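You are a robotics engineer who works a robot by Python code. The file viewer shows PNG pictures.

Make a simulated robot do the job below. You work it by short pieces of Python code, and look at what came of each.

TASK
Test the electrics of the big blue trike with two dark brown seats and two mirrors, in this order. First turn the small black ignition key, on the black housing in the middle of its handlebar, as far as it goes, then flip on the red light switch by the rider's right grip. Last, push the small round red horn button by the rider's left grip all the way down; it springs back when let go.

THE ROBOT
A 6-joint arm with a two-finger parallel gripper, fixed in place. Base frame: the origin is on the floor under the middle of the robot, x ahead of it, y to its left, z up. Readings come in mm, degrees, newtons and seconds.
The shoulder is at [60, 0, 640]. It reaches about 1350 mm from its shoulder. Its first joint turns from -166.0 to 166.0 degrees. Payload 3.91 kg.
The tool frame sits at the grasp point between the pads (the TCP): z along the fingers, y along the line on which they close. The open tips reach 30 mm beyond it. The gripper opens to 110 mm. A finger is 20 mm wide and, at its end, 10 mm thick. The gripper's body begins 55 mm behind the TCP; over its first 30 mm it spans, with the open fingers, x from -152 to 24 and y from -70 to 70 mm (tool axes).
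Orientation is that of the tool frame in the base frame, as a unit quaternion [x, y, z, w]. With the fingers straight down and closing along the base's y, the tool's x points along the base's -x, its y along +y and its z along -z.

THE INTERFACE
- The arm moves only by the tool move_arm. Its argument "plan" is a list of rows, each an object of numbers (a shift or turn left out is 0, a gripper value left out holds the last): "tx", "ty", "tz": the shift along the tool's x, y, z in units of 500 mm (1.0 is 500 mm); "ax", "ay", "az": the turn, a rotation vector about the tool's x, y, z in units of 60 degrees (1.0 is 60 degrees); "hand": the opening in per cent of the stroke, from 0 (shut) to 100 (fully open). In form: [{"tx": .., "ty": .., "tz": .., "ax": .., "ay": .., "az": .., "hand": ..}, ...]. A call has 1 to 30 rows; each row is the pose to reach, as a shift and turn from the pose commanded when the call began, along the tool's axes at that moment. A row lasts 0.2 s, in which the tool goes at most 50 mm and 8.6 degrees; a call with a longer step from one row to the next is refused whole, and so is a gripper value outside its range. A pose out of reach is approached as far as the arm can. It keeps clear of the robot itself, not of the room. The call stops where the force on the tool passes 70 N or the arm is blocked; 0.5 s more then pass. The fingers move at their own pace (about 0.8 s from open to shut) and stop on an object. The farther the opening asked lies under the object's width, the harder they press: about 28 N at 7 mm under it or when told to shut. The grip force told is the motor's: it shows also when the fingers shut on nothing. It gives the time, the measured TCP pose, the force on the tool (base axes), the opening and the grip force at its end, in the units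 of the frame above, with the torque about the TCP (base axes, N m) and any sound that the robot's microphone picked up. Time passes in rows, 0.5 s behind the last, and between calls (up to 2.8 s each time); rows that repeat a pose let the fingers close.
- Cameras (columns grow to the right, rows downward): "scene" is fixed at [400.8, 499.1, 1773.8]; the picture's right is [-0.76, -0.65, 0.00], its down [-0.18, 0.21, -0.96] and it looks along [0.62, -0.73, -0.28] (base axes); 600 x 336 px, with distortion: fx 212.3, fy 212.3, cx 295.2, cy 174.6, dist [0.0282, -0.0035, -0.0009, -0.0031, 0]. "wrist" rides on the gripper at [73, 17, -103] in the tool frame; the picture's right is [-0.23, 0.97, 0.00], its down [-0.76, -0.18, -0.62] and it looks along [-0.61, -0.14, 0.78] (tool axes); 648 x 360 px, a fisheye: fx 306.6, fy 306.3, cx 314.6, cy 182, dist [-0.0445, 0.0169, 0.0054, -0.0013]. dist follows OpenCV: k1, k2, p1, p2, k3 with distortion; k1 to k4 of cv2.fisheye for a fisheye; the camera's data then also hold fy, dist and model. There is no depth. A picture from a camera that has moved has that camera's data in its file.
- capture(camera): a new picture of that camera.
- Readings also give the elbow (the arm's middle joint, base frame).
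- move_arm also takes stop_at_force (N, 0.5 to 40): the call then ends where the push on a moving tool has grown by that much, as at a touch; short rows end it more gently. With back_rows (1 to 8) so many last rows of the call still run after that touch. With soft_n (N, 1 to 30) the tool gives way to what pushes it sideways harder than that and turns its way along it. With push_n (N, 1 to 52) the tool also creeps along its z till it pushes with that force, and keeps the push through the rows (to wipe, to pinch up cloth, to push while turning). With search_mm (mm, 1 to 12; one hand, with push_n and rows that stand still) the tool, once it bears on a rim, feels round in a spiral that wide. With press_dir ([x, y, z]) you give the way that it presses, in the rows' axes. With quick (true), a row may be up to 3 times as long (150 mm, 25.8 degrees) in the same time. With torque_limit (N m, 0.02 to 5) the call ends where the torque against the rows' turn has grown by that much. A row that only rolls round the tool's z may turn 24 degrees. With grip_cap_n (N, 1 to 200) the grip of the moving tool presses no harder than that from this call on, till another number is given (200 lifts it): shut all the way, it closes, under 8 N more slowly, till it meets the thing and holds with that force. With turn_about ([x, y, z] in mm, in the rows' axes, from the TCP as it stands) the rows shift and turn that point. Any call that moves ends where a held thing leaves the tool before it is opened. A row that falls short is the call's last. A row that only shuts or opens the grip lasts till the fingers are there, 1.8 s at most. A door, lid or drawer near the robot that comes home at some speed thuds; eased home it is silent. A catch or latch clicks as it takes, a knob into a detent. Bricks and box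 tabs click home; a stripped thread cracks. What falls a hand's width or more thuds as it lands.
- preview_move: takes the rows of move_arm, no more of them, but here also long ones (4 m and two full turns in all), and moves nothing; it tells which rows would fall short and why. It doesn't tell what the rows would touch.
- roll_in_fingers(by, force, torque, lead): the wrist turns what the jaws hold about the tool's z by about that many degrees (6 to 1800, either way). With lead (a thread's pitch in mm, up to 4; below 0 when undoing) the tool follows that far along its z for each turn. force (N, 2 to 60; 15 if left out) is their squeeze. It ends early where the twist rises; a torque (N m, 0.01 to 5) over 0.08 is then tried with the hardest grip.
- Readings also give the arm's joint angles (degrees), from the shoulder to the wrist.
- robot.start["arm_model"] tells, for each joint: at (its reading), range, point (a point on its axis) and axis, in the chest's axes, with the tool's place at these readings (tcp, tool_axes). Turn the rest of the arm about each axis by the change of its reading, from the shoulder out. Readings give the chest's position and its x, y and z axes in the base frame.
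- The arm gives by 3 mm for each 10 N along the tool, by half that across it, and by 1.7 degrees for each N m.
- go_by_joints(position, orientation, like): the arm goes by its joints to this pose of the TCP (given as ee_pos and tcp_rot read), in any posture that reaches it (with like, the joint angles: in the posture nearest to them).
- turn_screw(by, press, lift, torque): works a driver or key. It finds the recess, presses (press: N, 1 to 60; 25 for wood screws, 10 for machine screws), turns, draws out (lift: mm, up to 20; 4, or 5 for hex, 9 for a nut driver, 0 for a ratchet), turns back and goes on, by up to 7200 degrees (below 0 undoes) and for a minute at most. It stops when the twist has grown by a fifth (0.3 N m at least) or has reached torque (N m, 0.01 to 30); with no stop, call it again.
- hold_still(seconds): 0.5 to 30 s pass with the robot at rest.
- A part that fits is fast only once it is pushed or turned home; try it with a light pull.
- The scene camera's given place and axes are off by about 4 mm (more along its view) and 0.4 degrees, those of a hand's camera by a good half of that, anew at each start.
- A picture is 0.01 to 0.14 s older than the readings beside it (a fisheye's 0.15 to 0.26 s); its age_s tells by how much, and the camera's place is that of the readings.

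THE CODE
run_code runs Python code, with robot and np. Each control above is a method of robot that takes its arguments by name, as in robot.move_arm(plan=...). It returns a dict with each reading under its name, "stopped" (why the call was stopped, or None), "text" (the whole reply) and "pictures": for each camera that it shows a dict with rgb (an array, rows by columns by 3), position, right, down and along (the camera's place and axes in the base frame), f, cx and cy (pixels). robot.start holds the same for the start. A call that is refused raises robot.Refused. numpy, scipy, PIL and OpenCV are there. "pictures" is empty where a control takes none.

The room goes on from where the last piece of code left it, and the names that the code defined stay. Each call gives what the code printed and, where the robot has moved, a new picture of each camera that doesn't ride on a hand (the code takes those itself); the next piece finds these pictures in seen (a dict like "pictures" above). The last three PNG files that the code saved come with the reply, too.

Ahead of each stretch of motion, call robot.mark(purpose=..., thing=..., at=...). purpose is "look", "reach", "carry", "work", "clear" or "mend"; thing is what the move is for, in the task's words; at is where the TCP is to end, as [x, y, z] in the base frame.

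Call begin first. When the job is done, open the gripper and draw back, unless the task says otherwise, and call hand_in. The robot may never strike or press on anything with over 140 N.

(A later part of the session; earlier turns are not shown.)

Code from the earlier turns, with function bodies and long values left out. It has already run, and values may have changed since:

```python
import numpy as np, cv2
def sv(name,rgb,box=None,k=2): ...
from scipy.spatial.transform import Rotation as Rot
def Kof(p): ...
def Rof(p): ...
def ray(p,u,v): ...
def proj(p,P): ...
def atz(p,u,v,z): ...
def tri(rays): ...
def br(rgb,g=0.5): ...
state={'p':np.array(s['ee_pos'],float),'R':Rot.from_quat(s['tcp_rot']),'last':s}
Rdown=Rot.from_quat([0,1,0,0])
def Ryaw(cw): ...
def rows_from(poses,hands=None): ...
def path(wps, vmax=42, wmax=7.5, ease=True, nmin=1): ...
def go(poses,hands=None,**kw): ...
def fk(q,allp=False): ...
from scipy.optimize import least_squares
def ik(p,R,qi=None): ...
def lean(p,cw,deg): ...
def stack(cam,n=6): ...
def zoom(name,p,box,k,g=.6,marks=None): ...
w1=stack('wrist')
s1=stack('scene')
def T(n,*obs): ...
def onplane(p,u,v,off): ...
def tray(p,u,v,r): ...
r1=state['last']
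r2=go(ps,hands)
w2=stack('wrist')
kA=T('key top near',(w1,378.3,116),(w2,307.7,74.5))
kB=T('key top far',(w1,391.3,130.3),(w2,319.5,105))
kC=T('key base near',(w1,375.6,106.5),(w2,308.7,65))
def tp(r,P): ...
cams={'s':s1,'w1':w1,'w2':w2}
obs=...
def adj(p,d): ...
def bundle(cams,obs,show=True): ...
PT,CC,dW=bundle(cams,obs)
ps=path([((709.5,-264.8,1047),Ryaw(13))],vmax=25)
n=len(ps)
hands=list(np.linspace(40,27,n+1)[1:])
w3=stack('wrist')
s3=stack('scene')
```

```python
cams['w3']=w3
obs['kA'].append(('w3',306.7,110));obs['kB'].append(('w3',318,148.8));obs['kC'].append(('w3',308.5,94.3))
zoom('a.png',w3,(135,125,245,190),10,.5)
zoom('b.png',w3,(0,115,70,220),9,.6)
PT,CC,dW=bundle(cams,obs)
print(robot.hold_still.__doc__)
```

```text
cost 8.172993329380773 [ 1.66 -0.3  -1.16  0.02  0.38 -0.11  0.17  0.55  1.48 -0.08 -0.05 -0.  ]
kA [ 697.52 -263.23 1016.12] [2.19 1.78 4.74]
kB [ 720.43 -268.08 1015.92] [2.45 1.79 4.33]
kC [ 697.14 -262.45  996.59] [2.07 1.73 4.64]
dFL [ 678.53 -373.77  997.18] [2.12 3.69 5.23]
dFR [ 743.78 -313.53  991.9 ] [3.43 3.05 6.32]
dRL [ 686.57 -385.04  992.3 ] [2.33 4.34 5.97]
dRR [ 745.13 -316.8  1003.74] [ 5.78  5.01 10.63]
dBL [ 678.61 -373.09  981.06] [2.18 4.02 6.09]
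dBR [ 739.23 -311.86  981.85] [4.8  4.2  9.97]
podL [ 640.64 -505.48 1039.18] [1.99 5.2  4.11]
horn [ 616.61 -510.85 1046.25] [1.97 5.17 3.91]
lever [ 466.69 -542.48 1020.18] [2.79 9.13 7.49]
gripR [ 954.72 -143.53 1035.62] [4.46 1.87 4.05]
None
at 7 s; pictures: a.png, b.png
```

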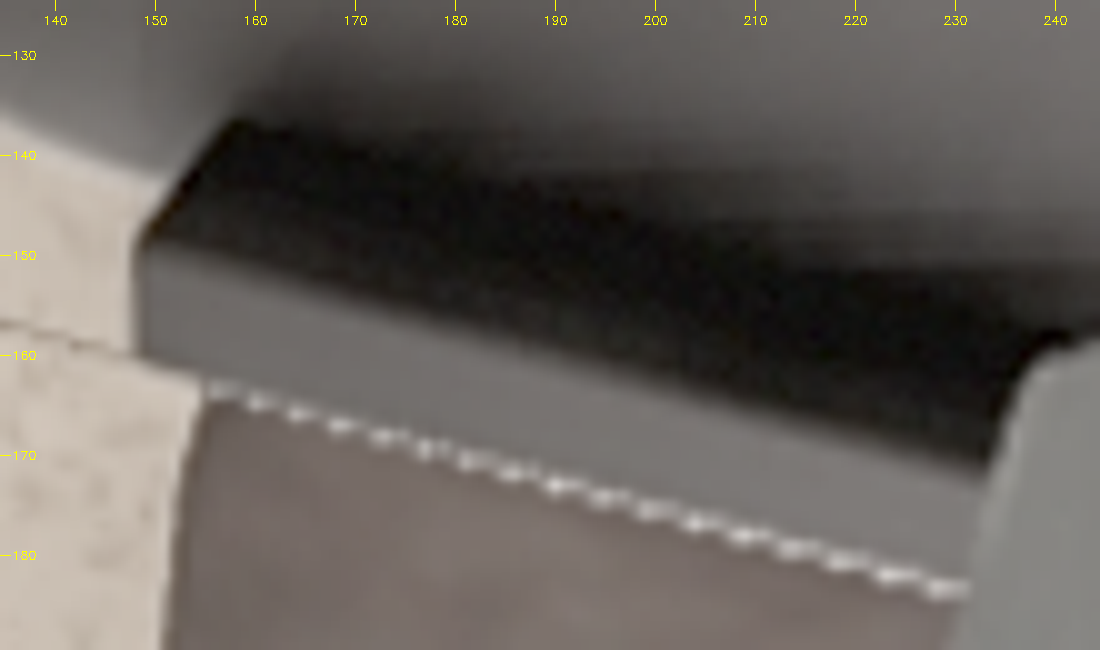

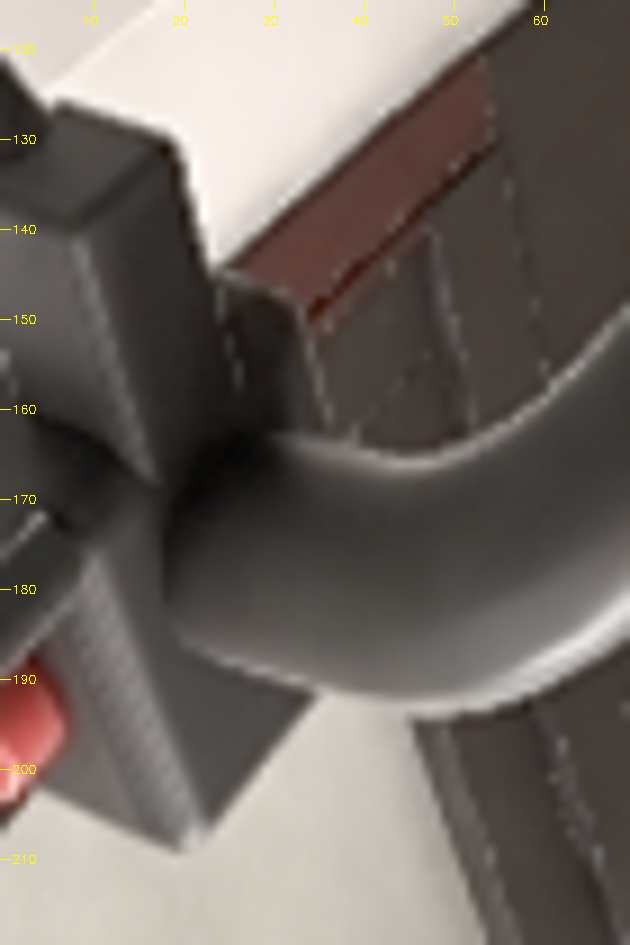

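```python
obs['dFL'].append(('w3',148.3,148.3));obs['dRL'].append(('w3',148.3,160.3));obs['dBL'].append(('w3',158.3,136.5));obs['podL'].append(('w3',20.8,209))
PT,CC,dW=bundle(cams,obs)
def sync():
    r=state['last'];state['p'],state['R']=np.array(r['ee_pos'],float),Rot.from_quat(r['tcp_rot'])
sync()
kc=(PT['kA']+PT['kB'])/2
tgt=np.array([kc[0],kc[1]+.3,PT['kC'][2]+35]);print(tgt)
p0=state['p'];R_=Ryaw(12.5)
ps=[(p0+(tgt-p0)*np.array([a,a,b]),R_) for a,b in ((.6,.3),(1,.6),(1,.85),(1,1))]
r4=go(ps,[27,27,27,27],stop_at_force=5)
```

```text
cost 8.673887338896566 [ 1.71 -0.3  -0.99  0.02  0.39 -0.1   0.23  0.53  1.4  -0.08 -0.05  0.  ]
kA [ 697.3  -262.99 1016.72] [2.12 1.74 4.52]
kB [ 720.22 -267.87 1016.33] [2.35 1.75 4.12]
kC [ 696.93 -262.22  997.23] [2.   1.69 4.41]
dFL [ 678.03 -373.    998.23] [1.89 3.22 4.1 ]
dFR [ 743.43 -313.19  992.6 ] [3.34 3.01 6.19]
dRL [ 685.93 -383.28  995.02] [2.  3.5 4.3]
dRR [ 744.36 -316.11 1005.2 ] [ 5.61  4.88 10.32]
dBL [ 678.15 -371.79  983.24] [1.9 3.3 4.5]
dBR [ 738.61 -311.28  983.21] [4.69 4.12 9.76]
podL [ 640.54 -504.   1040.31] [1.88 3.91 3.12]
horn [ 616.56 -509.99 1046.85] [1.94 5.05 3.8 ]
lever [ 466.65 -542.91 1019.85] [2.78 9.14 7.47]
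gripR [ 954.4  -143.46 1035.98] [4.4  1.86 3.97]
[ 708.76 -265.13 1032.23]
t: 8.4
ee_pos: [709.1, -265.5, 1031.2]
tcp_rot: [0.108, 0.994, 0.0, -0.001]
ft_force: [0.3, -0.3, 0.1]
moment: [0.01, -0.01, -0.01]
opening: 30.0
grip_force: 0.0
joint angles: [22.3, 10.0, 0.0, 82.2, 0.0, 87.6, -9.8]
elbow: [200.3, -57.2, 1212.8]
joints allow a turn about the tool's z of: [180.0, -160.0]
chest position: [63.0, -1.4, 639.4]
chest axes: [[1.0, 0.0, -0.0037], [0.0, 1.0, 0.0011], [0.0037, -0.0011, 1.0]]
at 8 s; pictures: scene
```

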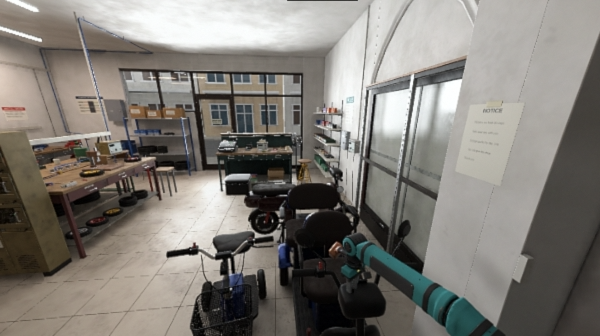

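```python
w4=stack('wrist',3)
zoom('a.png',w4,(260,85,380,185),8)
r5=go([(state['p'],state['R'])],[0])
w5=stack('wrist',3)
zoom('b.png',w5,(260,85,380,185),8)
```

```text
t: 9.0
ee_pos: [709.3, -265.1, 1031.6]
tcp_rot: [0.108, 0.994, 0.001, 0.0]
ft_force: [3.1, 2.4, 1.1]
mean force: [0.95, 2.12, -0.37]
moment: [0.05, 0.1, 0.04]
opening: 6.7
grip_force: 27.9
joint angles: [22.3, 10.0, 0.0, 82.2, 0.1, 87.7, -9.9]
elbow: [200.3, -57.2, 1212.8]
joints allow a turn about the tool's z of: [180.0, -160.0]
chest position: [61.4, -0.3, 640.0]
chest axes: [[1.0, 0.0004, -0.0038], [-0.0004, 1.0, 0.0008], [0.0038, -0.0008, 1.0]]
at 9 s; pictures: scene, a.png, b.png
```

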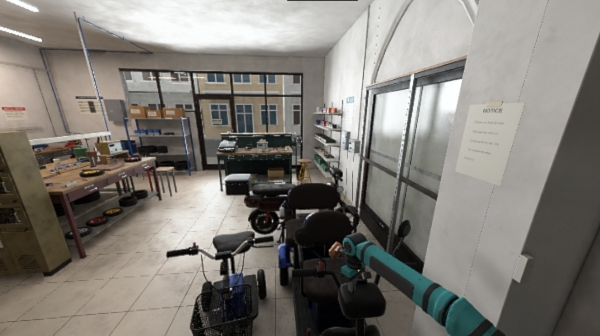

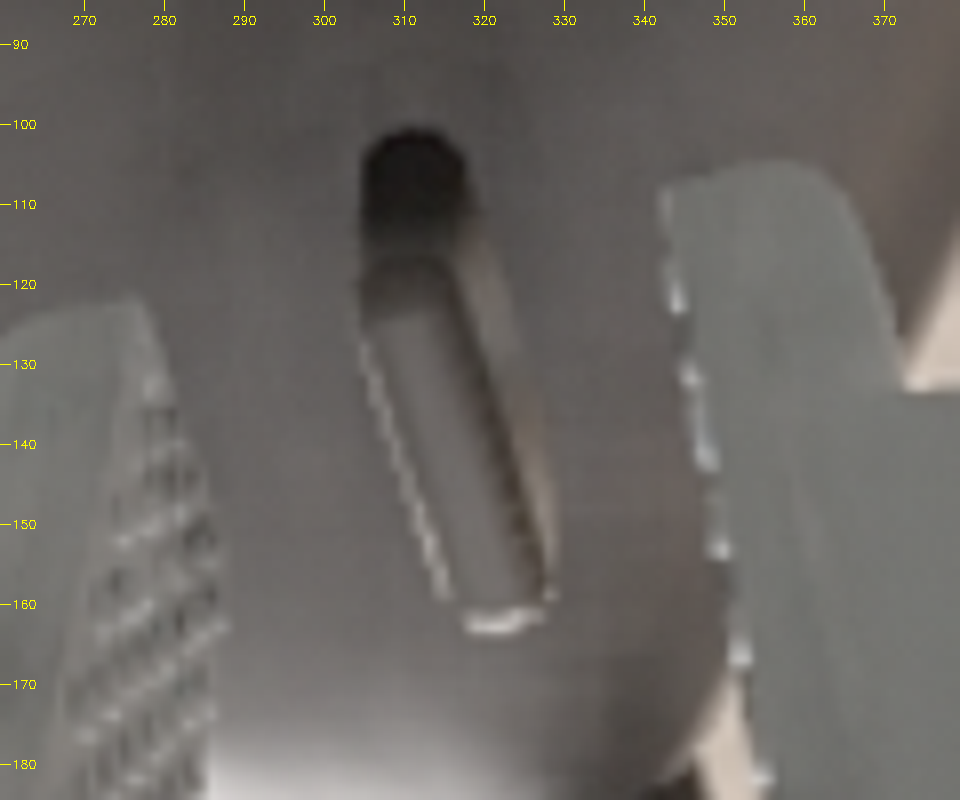

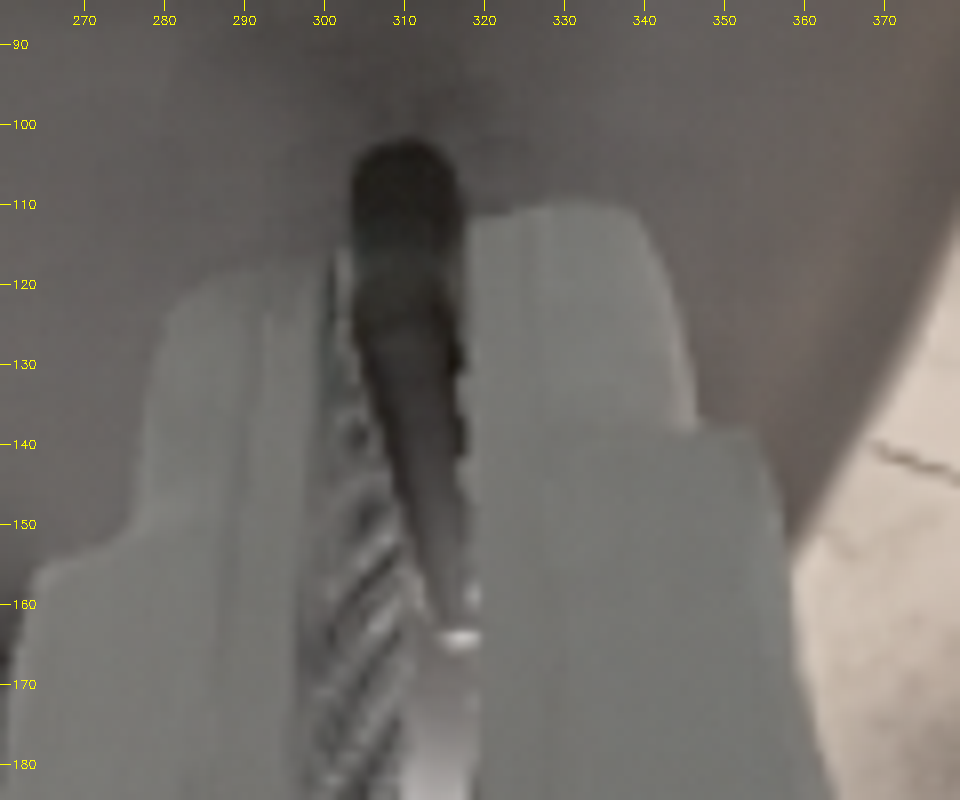

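```python
robot.mark(purpose='work',thing='ignition key',at=[709,-265,1032])
angs=np.r_[2,np.arange(6,103,4)]
ps=[(state['p'],Ryaw(12.5+a)) for a in angs]
r6=go(ps,None,torque_limit=0.25)
def yaw(r): return np.degrees((Rdown.inv()*Rot.from_quat(r['tcp_rot'])).as_rotvec())
print(r6['stopped'],yaw(r6))
w6=stack('wrist',3)
sv('w6.png',br(w6['rgb'],.6),k=2)
zoom('b.png',w6,(260,85,380,185),8)
```

```text
t: 13.3
ee_pos: [710.5, -264.9, 1032.8]
tcp_rot: [0.644, 0.765, 0.002, -0.003]
ft_force: [0.4, 1.1, 2.6]
moment: [0.11, 0.11, 0.0]
opening: 6.7
grip_force: 27.7
joint angles: [22.3, 10.1, 0.0, 82.0, 0.3, 87.8, 57.8]
elbow: [199.5, -57.5, 1213.7]
joints allow a turn about the tool's z of: [110.0, -230.0]
chest position: [61.2, -0.6, 640.1]
chest axes: [[1.0, -0.0003, -0.0036], [0.0003, 1.0, 0.001], [0.0036, -0.001, 1.0]]
heard: click
stopped in row 20: the torque grew by the amount asked; the commanded pose is now the measured one
stopped in row 20: the torque grew by the amount asked; the commanded pose is now the measured one [-0.25  0.37 80.18]
at 13 s; pictures: scene, w6.png, b.png
```

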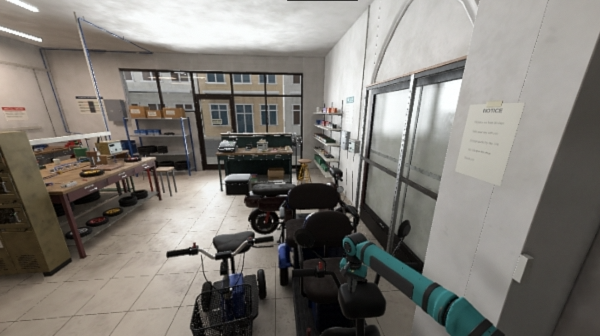

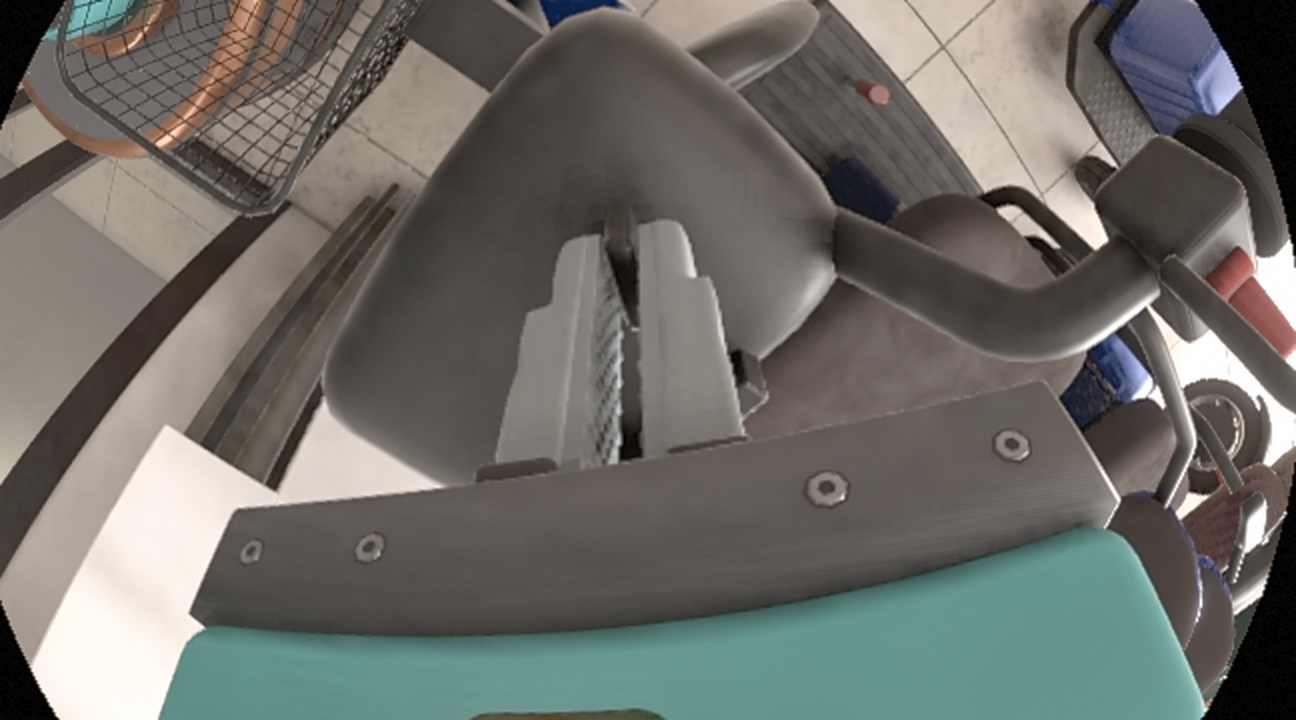

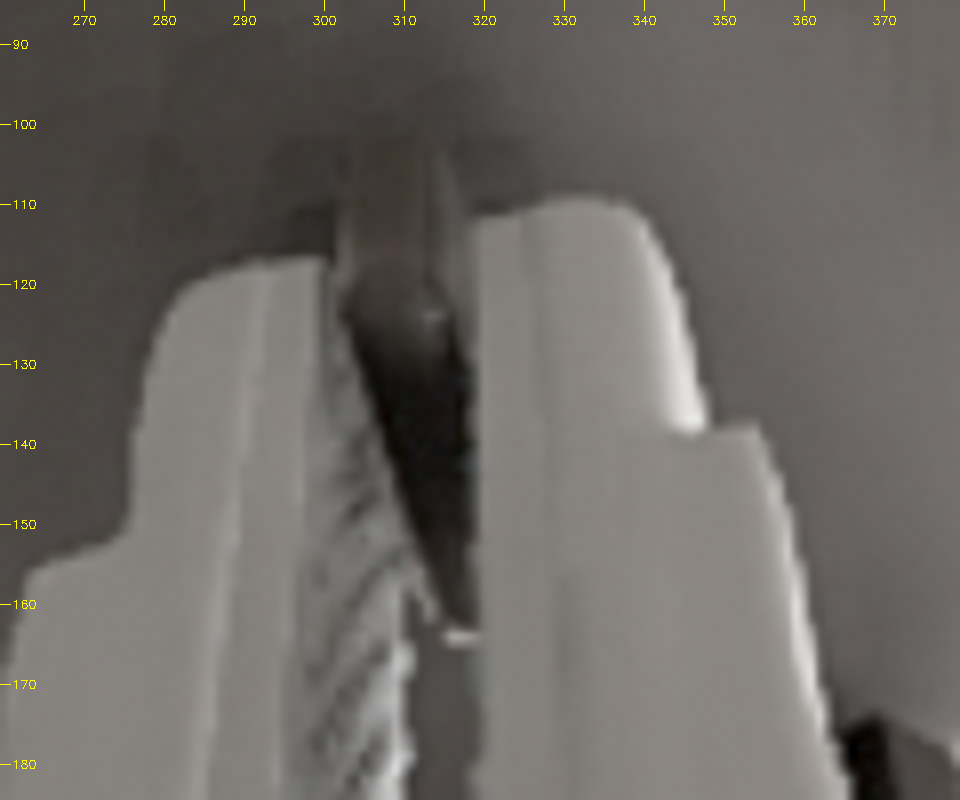

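```python
y0=yaw(r6)[2];R0_=state['R']
ps=[(state['p'],R0_*Rot.from_euler('z',a,degrees=True)) for a in np.arange(1,13)*0.8]
r7=go(ps,None,torque_limit=0.35)
print(r7['stopped'],yaw(r7))
w7=stack('wrist',6)
zoom('a.png',w7,(530,55,648,215),7)
zoom('b.png',w7,(260,85,380,185),8)
s7=stack('scene')
zoom('c.png',s7,(285,215,430,320),8,.5)
```

```text
t: 14.1
ee_pos: [710.5, -264.9, 1032.8]
tcp_rot: [0.644, 0.765, 0.002, -0.003]
ft_force: [-2.4, 0.1, 0.7]
moment: [0.13, -0.02, 0.15]
opening: 6.7
grip_force: 28.1
joint angles: [22.3, 10.2, 0.0, 82.0, 0.3, 87.8, 57.8]
elbow: [199.5, -57.5, 1213.7]
joints allow a turn about the tool's z of: [110.0, -230.0]
chest position: [61.1, -0.6, 640.1]
chest axes: [[1.0, -0.0001, -0.0035], [0.0001, 1.0, 0.0011], [0.0035, -0.0011, 1.0]]
stopped in row 2: the torque grew by the amount asked; the commanded pose is now the measured one
stopped in row 2: the torque grew by the amount asked; the commanded pose is now the measured one [-0.25  0.37 80.18]
at 14 s; pictures: scene, a.png, b.png, c.png
```

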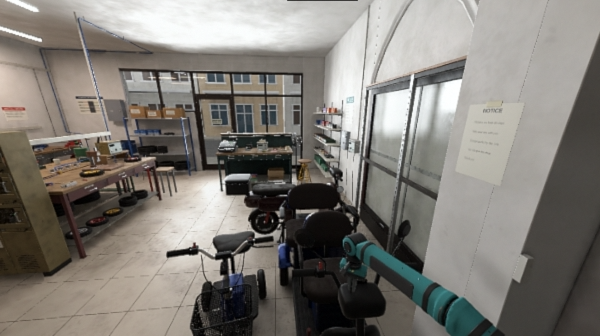

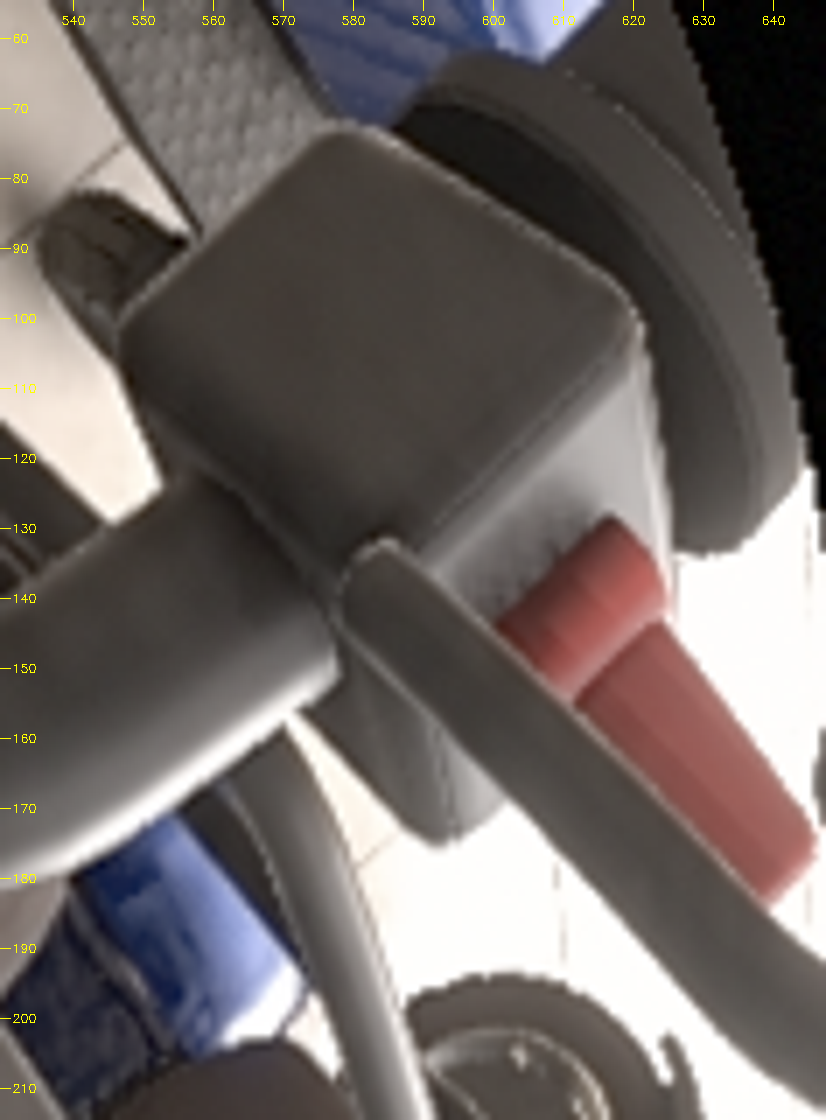

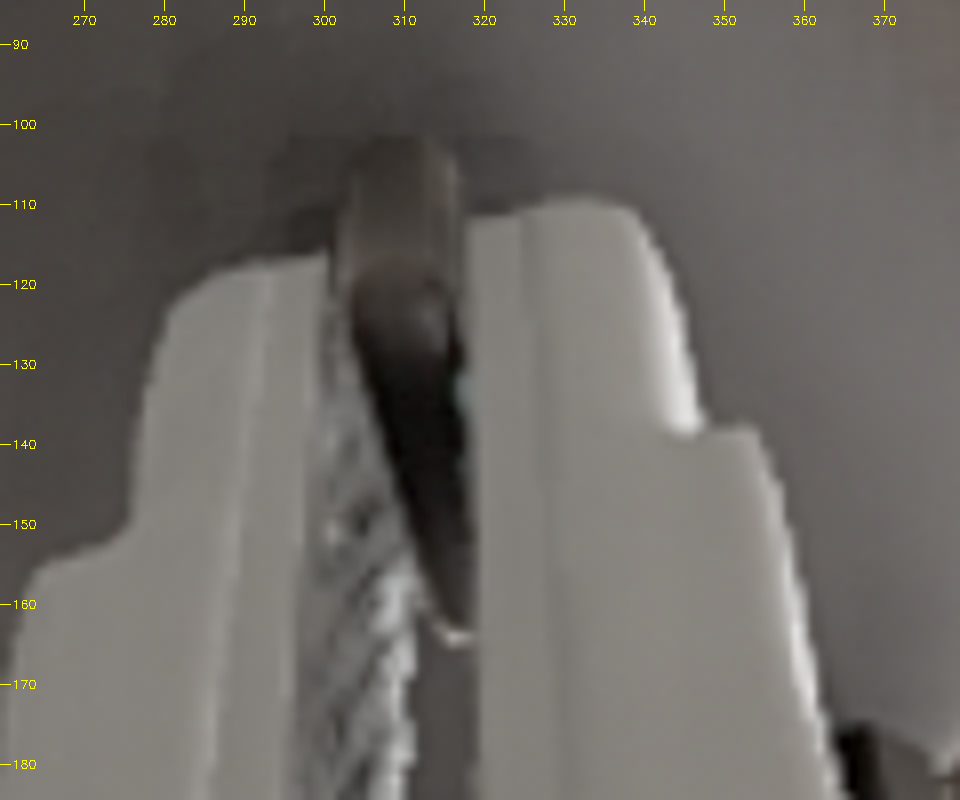

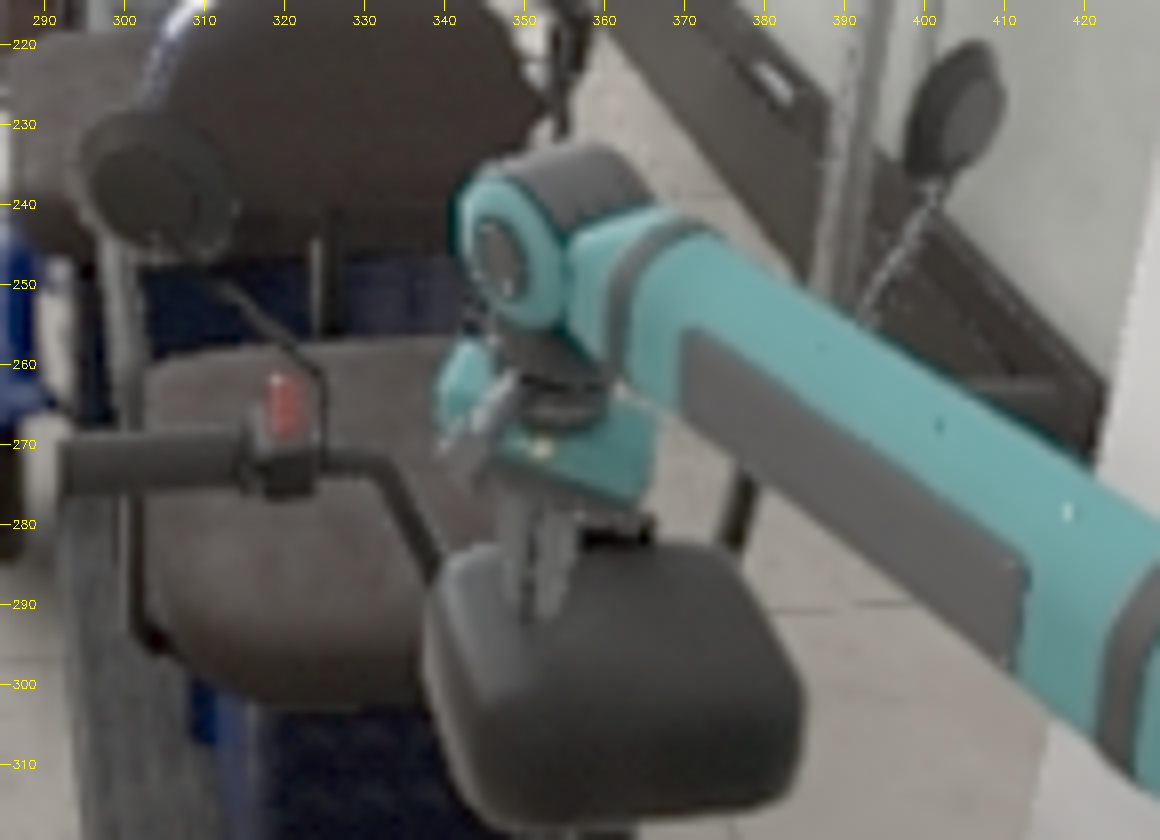

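```python
cams['w7']=w7
obs['swhub']=[('w7',611,142),('s',320.3,267.6)]
obs['swtip']=[('w7',641,178),('s',319.8,262)]
obs['podR_bo']=[('w7',579,72.5),('s',317.5,276.5)]
obs['podR_bi']=[('w7',547,102),('s',323.7,276.5)]
obs['podR_to']=[('w7',620.5,100),('s',317,271.7)]
obs['stR0']=[('w7',583,137),('s',325,271)]
obs['stR1']=[('w7',641,200),('s',325,261.5)]
obs['dRR'].append(('w7',383,199))
zoom('a.png',w7,(355,160,405,215),14,.5)
zoom('b.png',s7,(308,250,335,282),28,.5)
sv('w7.png',br(w7['rgb'],.6),k=2)
obs['dRR'].pop()
PT,CC,dW=bundle(cams,obs)
print(w7['position'],PT['swtip']-PT['swhub'])
```

```text
cost 12.620520910068212 [ 1.43  0.02 -1.5  -0.06  0.23 -0.26  0.68  0.78  1.74 -0.02 -0.01  0.03]
kA [ 698.35 -262.9  1015.04] [2.03 1.79 4.47]
kB [ 721.46 -267.82 1014.67] [2.26 1.82 4.19]
kC [ 697.98 -262.11  995.36] [1.9  1.75 4.34]
dFL [ 678.67 -373.02  997.29] [1.89 3.33 4.29]
dFR [ 745.31 -313.88  989.6 ] [3.18 3.08 6.16]
dRL [ 686.54 -383.14  994.3 ] [1.97 3.49 4.37]
dRR [ 745.62 -316.31 1003.6 ] [ 5.55  4.88 10.32]
dBL [ 678.75 -371.64  982.49] [1.89 3.3  4.57]
dBR [ 739.69 -311.31  981.77] [4.64 4.14 9.78]
podL [ 641.08 -503.78 1039.73] [1.87 3.97 3.27]
horn [ 617.13 -509.59 1046.41] [1.94 5.   3.91]
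lever [ 468.04 -539.39 1021.67] [2.62 8.81 7.51]
gripR [ 956.5  -142.88 1034.58] [4.23 1.9  4.07]
swhub [ 866.09 -246.12 1044.11] [5.06 2.98 4.39]
swtip [ 874.62 -252.2  1067.46] [5.   3.02 3.63]
podR_bo [ 864.31 -222.67 1006.23] [4.66 2.27 5.19]
podR_bi [ 842.5  -243.71 1006.45] [5.05 3.18 6.15]
podR_to [ 869.84 -224.26 1037.73] [4.7  2.28 4.28]
stR0 [ 837.06 -243.53 1044.97] [5.1  3.28 5.  ]
stR1 [ 843.38 -247.37 1086.3 ] [5.64 3.48 3.59]
[ 714.4 -189.8 1136.6] [ 8.53 -6.08 23.35]
at 14 s; pictures: a.png, b.png, w7.png
```

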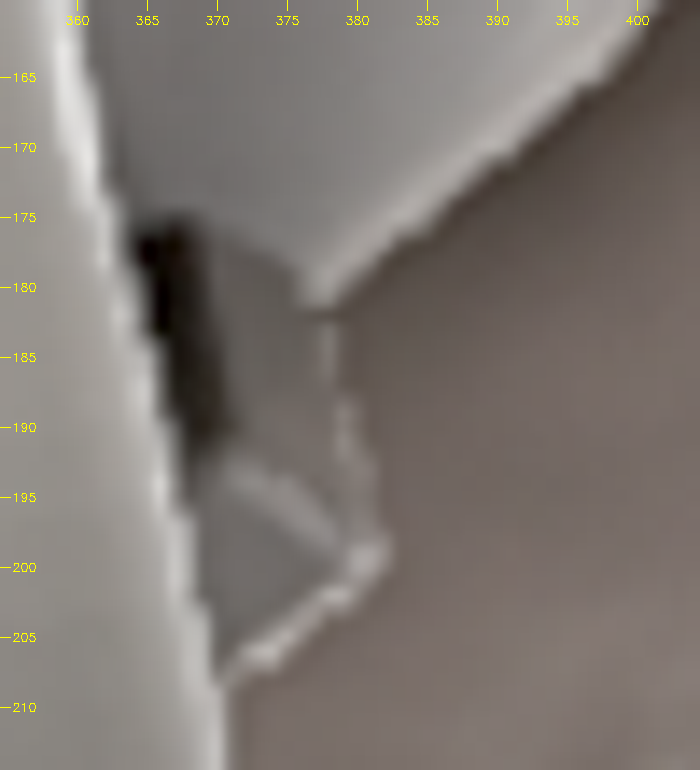

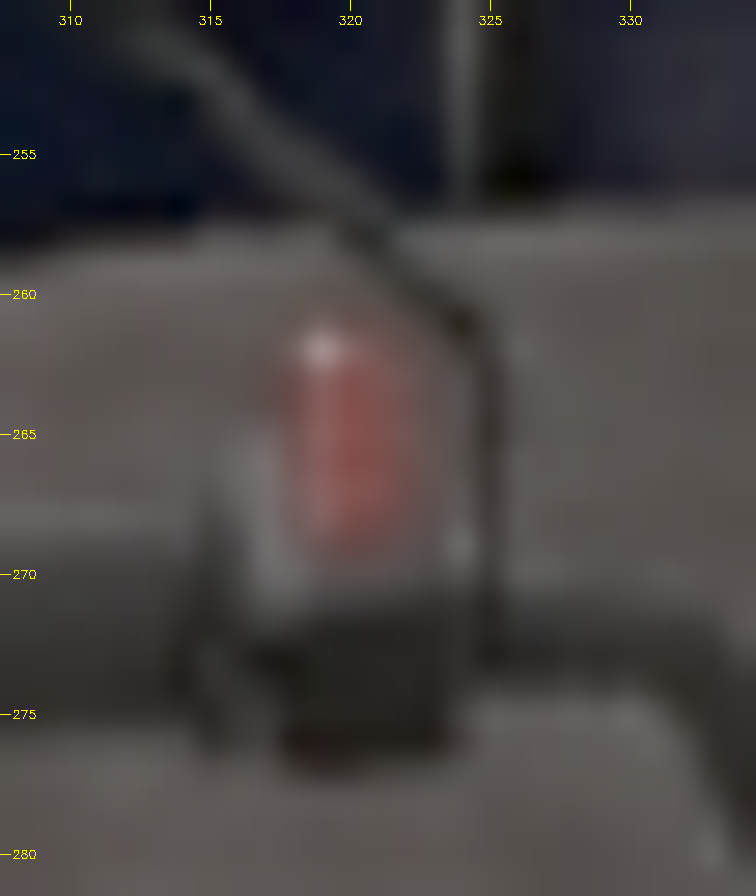

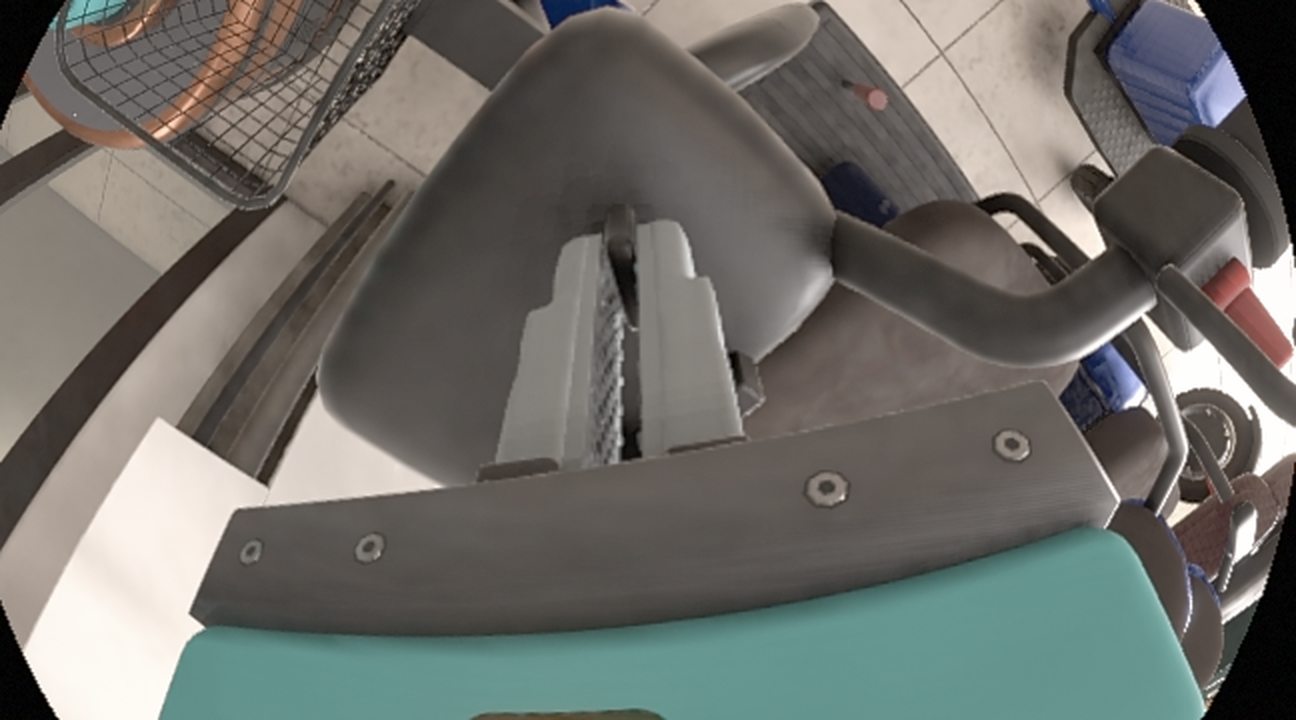

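```python
g6=cv2.cvtColor(br(w6['rgb'],.6),cv2.COLOR_RGB2GRAY);g7=cv2.cvtColor(br(w7['rgb'],.6),cv2.COLOR_RGB2GRAY)
m=np.zeros_like(g6);m[5:185,30:640]=255;m[90:,235:390]=0
p6=cv2.goodFeaturesToTrack(g6,150,.01,6,mask=m);p7,st,_=cv2.calcOpticalFlowPyrLK(g6,g7,p6,None,winSize=(13,13))
A=np.array([ray(w6,*a[0])[1] for a in p6]);B=np.array([ray(w7,*a[0])[1] for a in p7])
rr=least_squares(lambda x:(Rot.from_rotvec(x).apply(B)-A).ravel()*300,np.zeros(3),loss='cauchy',f_scale=.4)
print('hand turned between pictures',np.degrees(rr.x))
dR=Rot.from_rotvec(rr.x);w7c=dict(w7)
for k in('right','down','along'): w7c[k]=dR.apply(w7[k])
ee=np.array(r7['ee_pos']);w7c['position']=ee+dR.apply(w7['position']-ee)
cams['w7']=w7c
obs['dRR']=[('w1',376.5,165),('w2',282,152.5),('w7',382,199.5)]
obs['dFR']=[('w1',376.3,156.3),('w2',285.3,142),('s',348.7,281.5),('w7',370.5,191.5)]
obs['dBR']=[('w1',373,149.3),('w2',285,130.8),('w7',368.5,175)]
obs['stR2']=[('w1',588,267),('s',308.5,246.5)]
obs['mirRc']=[('w1',597,284),('s',302.5,238.5)]
PT,CC,dW=bundle(cams,obs)
U=PT['dFR']-PT['dFL'];U[2]=0;U/=np.linalg.norm(U);V=np.array([U[1],-U[0],0]);Z=np.array([0,0,1.])
print(U,V,np.degrees(np.arctan2(U[1],U[0])))
H=PT['swhub']
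def uvz(P): d=np.array(P)-H;return np.array([d@U,d@V,np.array(P)[2]])
for n in PT: print(n,uvz(PT[n]))
```

```text
hand turned between pictures [0.03 0.08 1.2 ]
cost 21.210886820403456 [ 1.31 -0.03 -1.88 -0.11  0.19 -0.35  0.82  0.77  1.81 -0.01 -0.03  0.02]
kA [ 698.7  -263.03 1014.05] [1.77 1.2  4.18]
kB [ 721.8  -267.91 1013.94] [2.04 1.24 4.03]
kC [ 698.26 -262.2   994.47] [1.65 1.15 4.04]
dFL [ 678.84 -373.43  996.6 ] [1.72 2.89 4.14]
dFR [ 743.17 -312.11  993.61] [1.04 1.55 3.27]
dRL [ 686.7  -383.52  993.69] [1.78 3.01 4.19]
dRR [ 751.87 -321.48  991.17] [1.12 1.79 3.44]
dBL [ 678.9  -372.04  981.78] [1.69 2.82 4.37]
dBR [ 744.63 -315.27  972.27] [1.18 1.77 3.79]
podL [ 641.11 -504.06 1039.5 ] [1.73 3.52 3.17]
horn [ 617.16 -509.98 1046.13] [1.81 4.66 3.81]
lever [ 467.98 -539.25 1021.78] [2.54 8.65 7.37]
gripR [ 956.69 -142.85 1034.04] [3.98 1.64 3.95]
swhub [ 863.91 -242.33 1045.08] [4.7  2.39 3.91]
swtip [ 872.49 -248.17 1068.12] [4.95 2.53 3.38]
podR_bo [ 861.95 -219.25 1007.37] [4.28 1.82 4.59]
podR_bi [ 840.3  -240.32 1008.14] [4.63 2.54 5.4 ]
podR_to [ 867.58 -220.74 1038.51] [4.29 1.83 3.8 ]
stR0 [ 835.26 -240.39 1045.92] [4.62 2.6  4.36]
stR1 [ 841.4  -243.97 1086.83] [5.34 2.86 3.3 ]
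stR2 [ 899.36 -188.99 1190.18] [3.76 1.43 2.85]
mirRc [ 936.01 -189.47 1203.01] [3.9  1.52 2.81]
[0.72 0.69 0.  ] [ 0.69 -0.72  0.  ] 43.62789562384444
kA [-133.86  -99.01 1014.05]
kB [-120.52  -79.54 1013.94]
kC [-133.61  -99.92  994.47]
dFL [-224.42  -32.8   996.6 ]
dFR [-135.54  -32.8   993.61]
dRL [-225.69  -20.08  993.69]
dRR [-135.71  -20.02  991.17]
dBL [-223.41  -33.77  981.78]
dBR [-136.66  -29.51  972.27]
podL [-341.85   35.72 1039.5 ]
horn [-363.28   23.48 1046.13]
lever [-491.46  -58.26 1021.78]
gripR [ 135.8    -8.   1034.04]
swhub [   0.      0.   1045.08]
swtip [   2.18   10.14 1068.12]
podR_bo [  14.51  -18.06 1007.37]
podR_bi [ -15.71  -17.75 1008.14]
podR_to [  17.55  -13.1  1038.51]
stR0 [ -19.4   -21.17 1045.92]
stR1 [ -17.42  -14.35 1086.83]
stR2 [  62.46  -14.16 1190.18]
mirRc [  88.66   11.48 1203.01]
at 14 s; pictures: none, as the robot has not moved
```

```python
def W(u,v,z): return np.array([H[0],H[1],0])+u*U+v*V+z*Z
YAW0=90-np.degrees(np.arctan2(U[1],U[0]))
def Rt(tilt,cw=None,back=0): return Rot.from_rotvec(U*np.radians(back))*Rot.from_rotvec(V*np.radians(tilt))*Ryaw(YAW0 if cw is None else cw)
def tip(P,R): return (np.array(P)-R.apply([0,0,30]),R)
Rw=Rot.from_quat(r1['tcp_rot']).inv().as_matrix()@Rof(w1);cw_=np.array([73,17,-103.])
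def camat(p,R):
    q=dict(w1);M=R.as_matrix()@Rw;q['right'],q['down'],q['along']=M.T;q['position']=p+R.apply(cw_);return q
def seg(a,b,n=15): return np.linspace(a,b,n)
uc=-180.1
obst={}
for nm,sg in (('R',1),('L',-1)):
    m_=lambda u,v,z,sg=sg:W(uc+sg*(u-uc),v,z)
    obst['stalk'+nm]=(np.r_[seg(m_(-19.4,-21,1040),m_(-17.4,-15,1087)),seg(m_(-17.4,-15,1087),m_(62,-14,1190),25)],4)
    th=np.linspace(0,2*np.pi,40)
    obst['mirror'+nm]=(np.array([m_(88+rad*np.cos(t),vv,1210+rad*np.sin(t)) for t in th for rad,vv in((58,25),(58,40),(40,0),(20,0),(25,40))]),2)
    obst['bar'+nm]=(np.r_[seg(m_(-95,-50,975),m_(-60,0,1022)),seg(m_(-60,0,1022),m_(-16,0,1024))],11)
    obst['grip'+nm]=(seg(m_(25,0,1026),m_(136,0,1030)),17)
    obst['pod'+nm]=(np.array([m_(u,v,1040) for u in np.linspace(-16,17,6) for v in np.linspace(-16,36,8)]),0)
obst['key']=(seg(W(-127,-90,995),W(-127,-90,1012),3),12)
def boxes(op):
    return {'tip':([-10,-10-op/2,10],[10,10+op/2,30]),'fing':([-12,-17-op/2,-55],[12,17+op/2,10]),'body':([-26,-70,-115],[26,70,-55]),
    'block':([-165,-33,-140],[-98,33,-52]),'arm':([-100,-12,-140],[0,12,-105]),'cam':([45,-10,-140],[100,45,-85]),'wrist':([-45,-60,-260],[45,60,-115])}
def clear(poses,op=0,top=6):
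    res={}
    for i,(p,R) in enumerate(poses):
        for on,(pts,rad) in obst.items():
            L=R.inv().apply(pts-p)
            for bn,(lo,hi) in boxes(op).items():
                d=np.linalg.norm(np.maximum(np.maximum(np.array(lo)-L,L-np.array(hi)),0),axis=1).min()-rad
                if d<res.get((on,bn),(1e9,))[0]: res[(on,bn)]=(round(float(d),1),i)
    print(sorted(res.items(),key=lambda x:x[1])[:top])
for P,R in [(W(-80,-10,1090),Rt(22,55)),(W(-60,25,1090),Rt(30,50)),(W(-15,42,1080),Rt(35)),(W(3,32,1057),Rt(35)),(W(3,8,1057),Rt(35))]:
    ps_=tip(P,R);print(ps_[0],ik(*ps_)[0],proj(camat(*ps_),[PT['swhub'],PT['swtip'],PT['stR0'],PT['stR1']]).ravel());clear([ps_])
```

```text
[ 790.97 -298.05 1117.82] [27.42 17.75  0.   64.71 20.75 90.06 28.96] [396.01  71.11 421.74  89.86 365.19  54.4  407.5   73.3 ]
[(('stalkR', 'tip'), (48.7, 0)), (('stalkR', 'fing'), (56.2, 0)), (('barR', 'tip'), (59.5, 0)), (('podR', 'tip'), (76.2, 0)), (('mirrorR', 'body'), (79.3, 0)), (('barR', 'fing'), (79.5, 0))]
[ 826.87 -312.18 1115.98] [28.89 20.92  0.   61.67 28.5  87.87 22.44] [347.09  41.47 375.16  57.85 313.83  20.79 359.34  31.1 ]
[(('stalkR', 'tip'), (42.1, 0)), (('stalkR', 'fing'), (51.6, 0)), (('barR', 'tip'), (54.4, 0)), (('podR', 'tip'), (65.4, 0)), (('mirrorR', 'body'), (70.1, 0)), (('barR', 'fing'), (70.7, 0))]
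[ 869.58 -294.96 1104.57] [27.4  23.38  0.   60.23 33.01 84.6  19.26] [284.25  41.43 314.78  59.76 242.7   17.46 288.    25.61]
[(('podR', 'tip'), (35.0, 0)), (('mirrorR', 'body'), (36.6, 0)), (('stalkR', 'fing'), (41.6, 0)), (('stalkR', 'tip'), (43.0, 0)), (('barR', 'tip'), (48.8, 0)), (('podR', 'fing'), (52.6, 0))]
[ 875.71 -275.3  1081.57] [25.97 22.51  0.   63.98 32.93 81.41 18.89] [281.01  73.61 316.53  99.32 231.52  48.15 283.99  68.48]
[(('podR', 'tip'), (11.5, 0)), (('podR', 'fing'), (24.5, 0)), (('barR', 'tip'), (25.7, 0)), (('gripR', 'tip'), (26.9, 0)), (('mirrorR', 'body'), (28.0, 0)), (('stalkR', 'body'), (28.8, 0))]
[ 859.15 -257.93 1081.57] [25.36 19.94  0.   67.76 32.93 80.06 18.73] [293.88 116.24 328.   144.78 248.16  95.54 302.1  129.86]
[(('stalkR', 'fing'), (6.9, 0)), (('stalkR', 'tip'), (11.4, 0)), (('podR', 'tip'), (11.5, 0)), (('barR', 'tip'), (18.3, 0)), (('gripR', 'tip'), (21.0, 0)), (('stalkR', 'body'), (21.8, 0))]
at 14 s; pictures: none, as the robot has not moved
```

```python
sync();state['R']=dR*state['R']
p0=state['p'].copy();R0_=state['R']
robot.mark(purpose='clear',thing='ignition key',at=[float(x) for x in p0+[0,0,30]])
r8=go([(p0,R0_),(p0+[0,0,6],R0_),(p0+[0,0,28],R0_)],[24,24,24])
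w8=stack('wrist',6)
ps=path([(p0+[22,-14,62],Rt(6,74)),tip(W(-58,22,1090),Rt(30,50))],vmax=30,wmax=6.5)
clear(ps,26)
for p,R in ps: print(p,ik(p,R)[0])
print(robot.preview_move(plan=rows_from(ps))['text'])
sv('w8.png',br(w8['rgb'],.6),k=2)
zoom('b.png',w8,(260,65,380,185),8)
```

```text
t: 15.5
ee_pos: [710.5, -264.9, 1058.8]
tcp_rot: [0.643, 0.766, 0.001, -0.004]
ft_force: [0.4, -0.5, 0.1]
moment: [0.01, -0.02, -0.05]
opening: 25.7
grip_force: 0.1
joint angles: [22.3, 10.4, 0.0, 78.9, 0.3, 90.8, 57.8]
elbow: [201.3, -57.6, 1216.9]
joints allow a turn about the tool's z of: [110.0, -230.0]
chest position: [61.3, -0.6, 640.1]
chest axes: [[1.0, 0.0, -0.0037], [0.0, 1.0, 0.0011], [0.0037, -0.0011, 1.0]]
[(('key', 'tip'), (16.1, 0)), (('stalkR', 'tip'), (33.1, 7)), (('key', 'fing'), (36.1, 0)), (('stalkR', 'fing'), (44.7, 7)), (('barR', 'tip'), (49.4, 8)), (('podR', 'tip'), (64.3, 8))]
[ 715.26 -268.32 1070.1 ] [22.65 11.33  0.   76.91  1.45 91.52 55.32]
[ 725.59 -275.21 1088.22] [23.54 12.38  0.   73.68  3.93 92.47 52.27]
[ 742.39 -283.4  1099.34] [24.68 13.76  0.   70.85  7.85 91.94 47.47]
[ 759.14 -290.49 1105.67] [25.71 15.09  0.   68.67 11.85 91.04 42.64]
[ 775.73 -296.66 1110.33] [26.63 16.45  0.   66.73 15.89 90.18 37.8 ]
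[ 792.18 -301.75 1113.49] [27.43 17.81  0.   65.01 19.96 89.33 32.94]
[ 808.48 -305.69 1115.33] [28.1  19.17  0.   63.5  24.03 88.52 28.03]
[ 820.61 -307.85 1115.92] [28.52 20.18  0.   62.5  27.06 87.93 24.31]
[ 826.25 -308.63 1115.98] [28.69 20.65  0.   62.06 28.47 87.66 22.56]
every row is in reach
at 16 s; pictures: scene, w8.png, b.png
```

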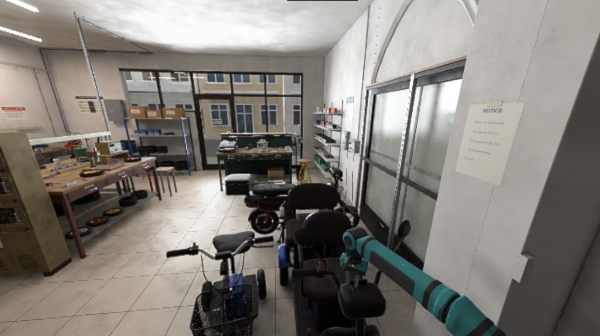

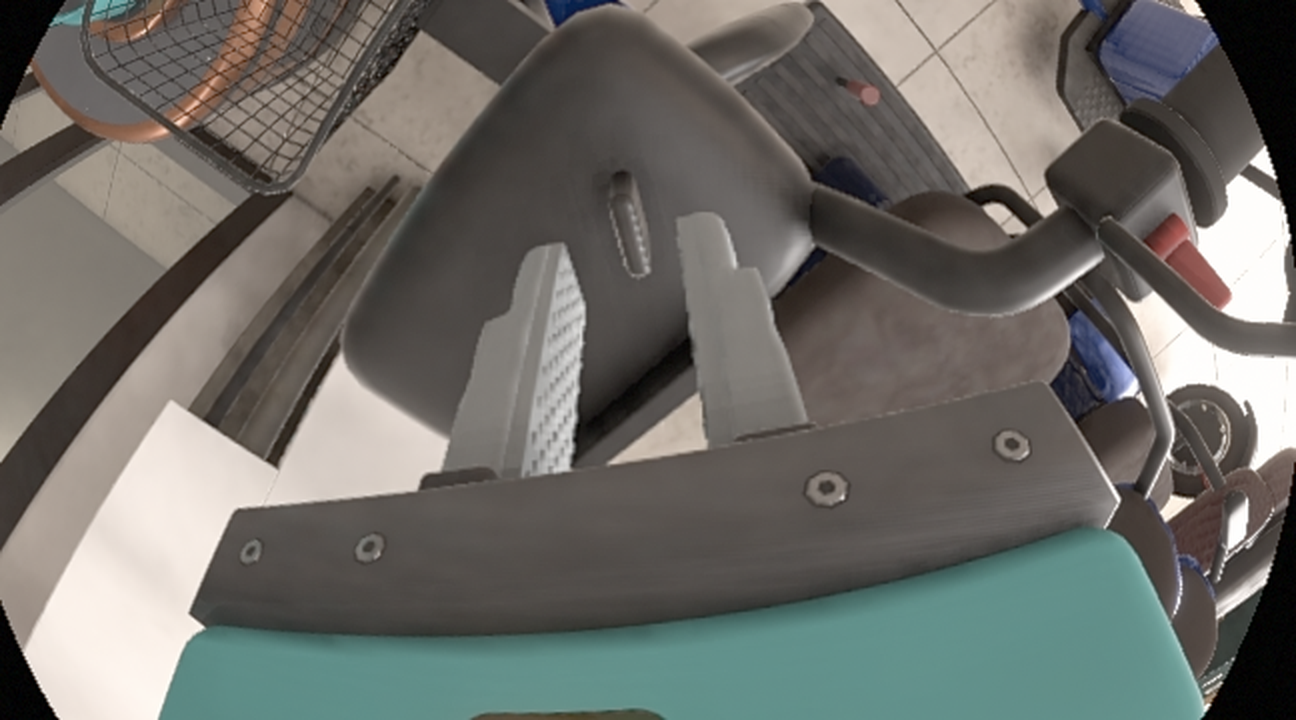

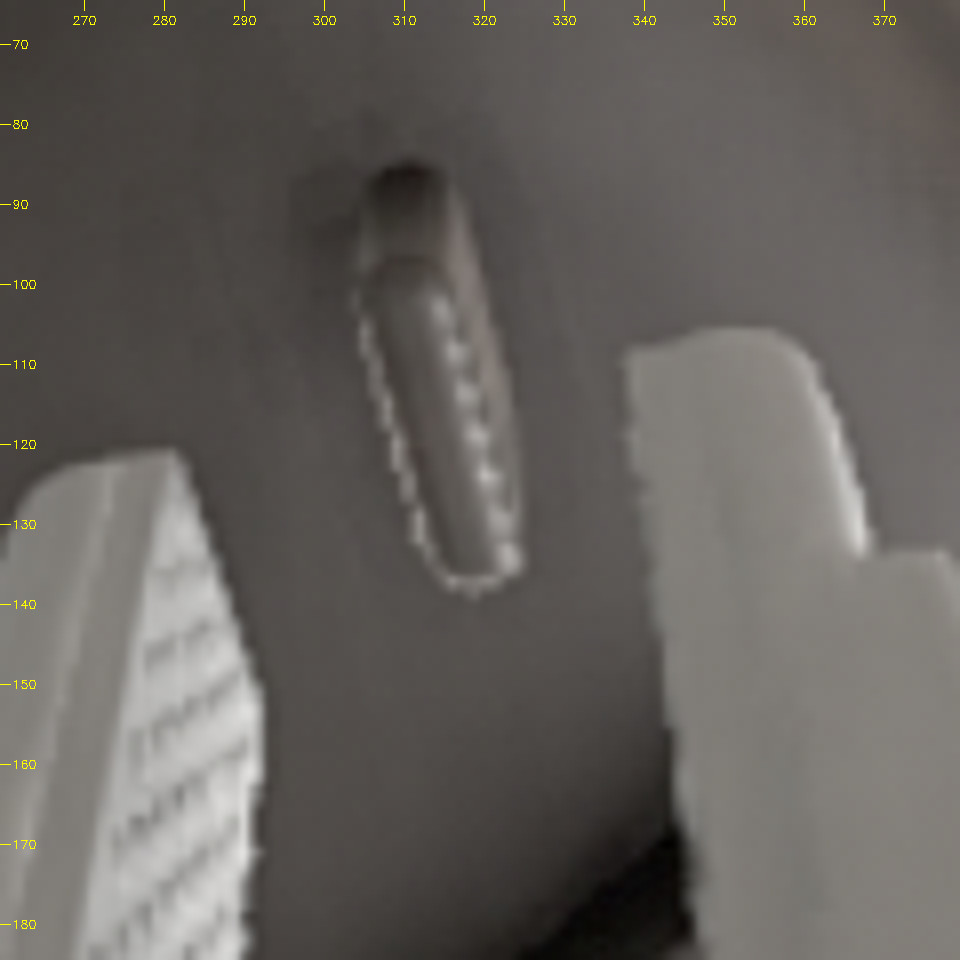

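```python
def keyaz(p,a,b):
    A=atz(p,*a,1014);B=atz(p,*b,1014);return A,B,np.degrees(np.arctan2(*(B-A)[[1,0]]))
print(keyaz(w3,(306.7,110),(318,148.8)),keyaz(w4,(310,120),(322,162)),keyaz(w8,(310.3,100),(318.5,137.5)),sep='\n')
sync()
ps=path([(p0+[22,-14,62],Rt(6,74)),tip(W(-58,22,1090),Rt(30,50))],vmax=30,wmax=6.5)
hands=[24,18,10,2]+[0]*(len(ps)-4)
robot.mark(purpose='reach',thing='red light switch',at=[float(x) for x in tip(W(3,32,1057),Rt(35))[0]])
r9=go(ps,hands)
w9=stack('wrist',6);s9=stack('scene')
print(proj(adj(w9,dW),[PT['swhub'],PT['swtip'],PT['stR0'],PT['stR1']]))
sv('w9.png',br(w9['rgb'],.6),k=2)
zoom('a.png',w9,(290,0,420,125),8)
zoom('b.png',s9,(285,200,385,300),10,.5)
```

```text
(array([ 696.59, -263.29, 1014.  ]), array([ 719.98, -268.31, 1014.  ]), np.float64(-12.100554946217436))
(array([ 697.87, -263.14, 1014.  ]), array([ 721.02, -267.91, 1014.  ]), np.float64(-11.659912368918482))
(array([ 708.94, -254.73, 1014.  ]), array([ 712.1 , -278.01, 1014.  ]), np.float64(-82.25393133964573))
t: 17.9
ee_pos: [825.9, -309.2, 1118.8]
tcp_rot: [0.408, 0.875, 0.242, 0.097]
ft_force: [0.1, 0.9, 0.3]
moment: [0.03, 0.0, 0.01]
opening: 0.2
grip_force: 22.1
joint angles: [28.8, 20.0, 0.0, 62.3, 28.6, 87.5, 22.5]
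elbow: [276.0, -118.9, 1181.9]
joints allow a turn about the tool's z of: [150.0, -190.0]
chest position: [63.3, -1.1, 639.0]
chest axes: [[1.0, 0.0, -0.0042], [0.0, 1.0, 0.0018], [0.0042, -0.0018, 1.0]]
[[341.42  42.13]
 [369.11  58.48]
 [308.07  21.88]
 [352.59  32.38]]
at 18 s; pictures: scene, w9.png, a.png, b.png
```

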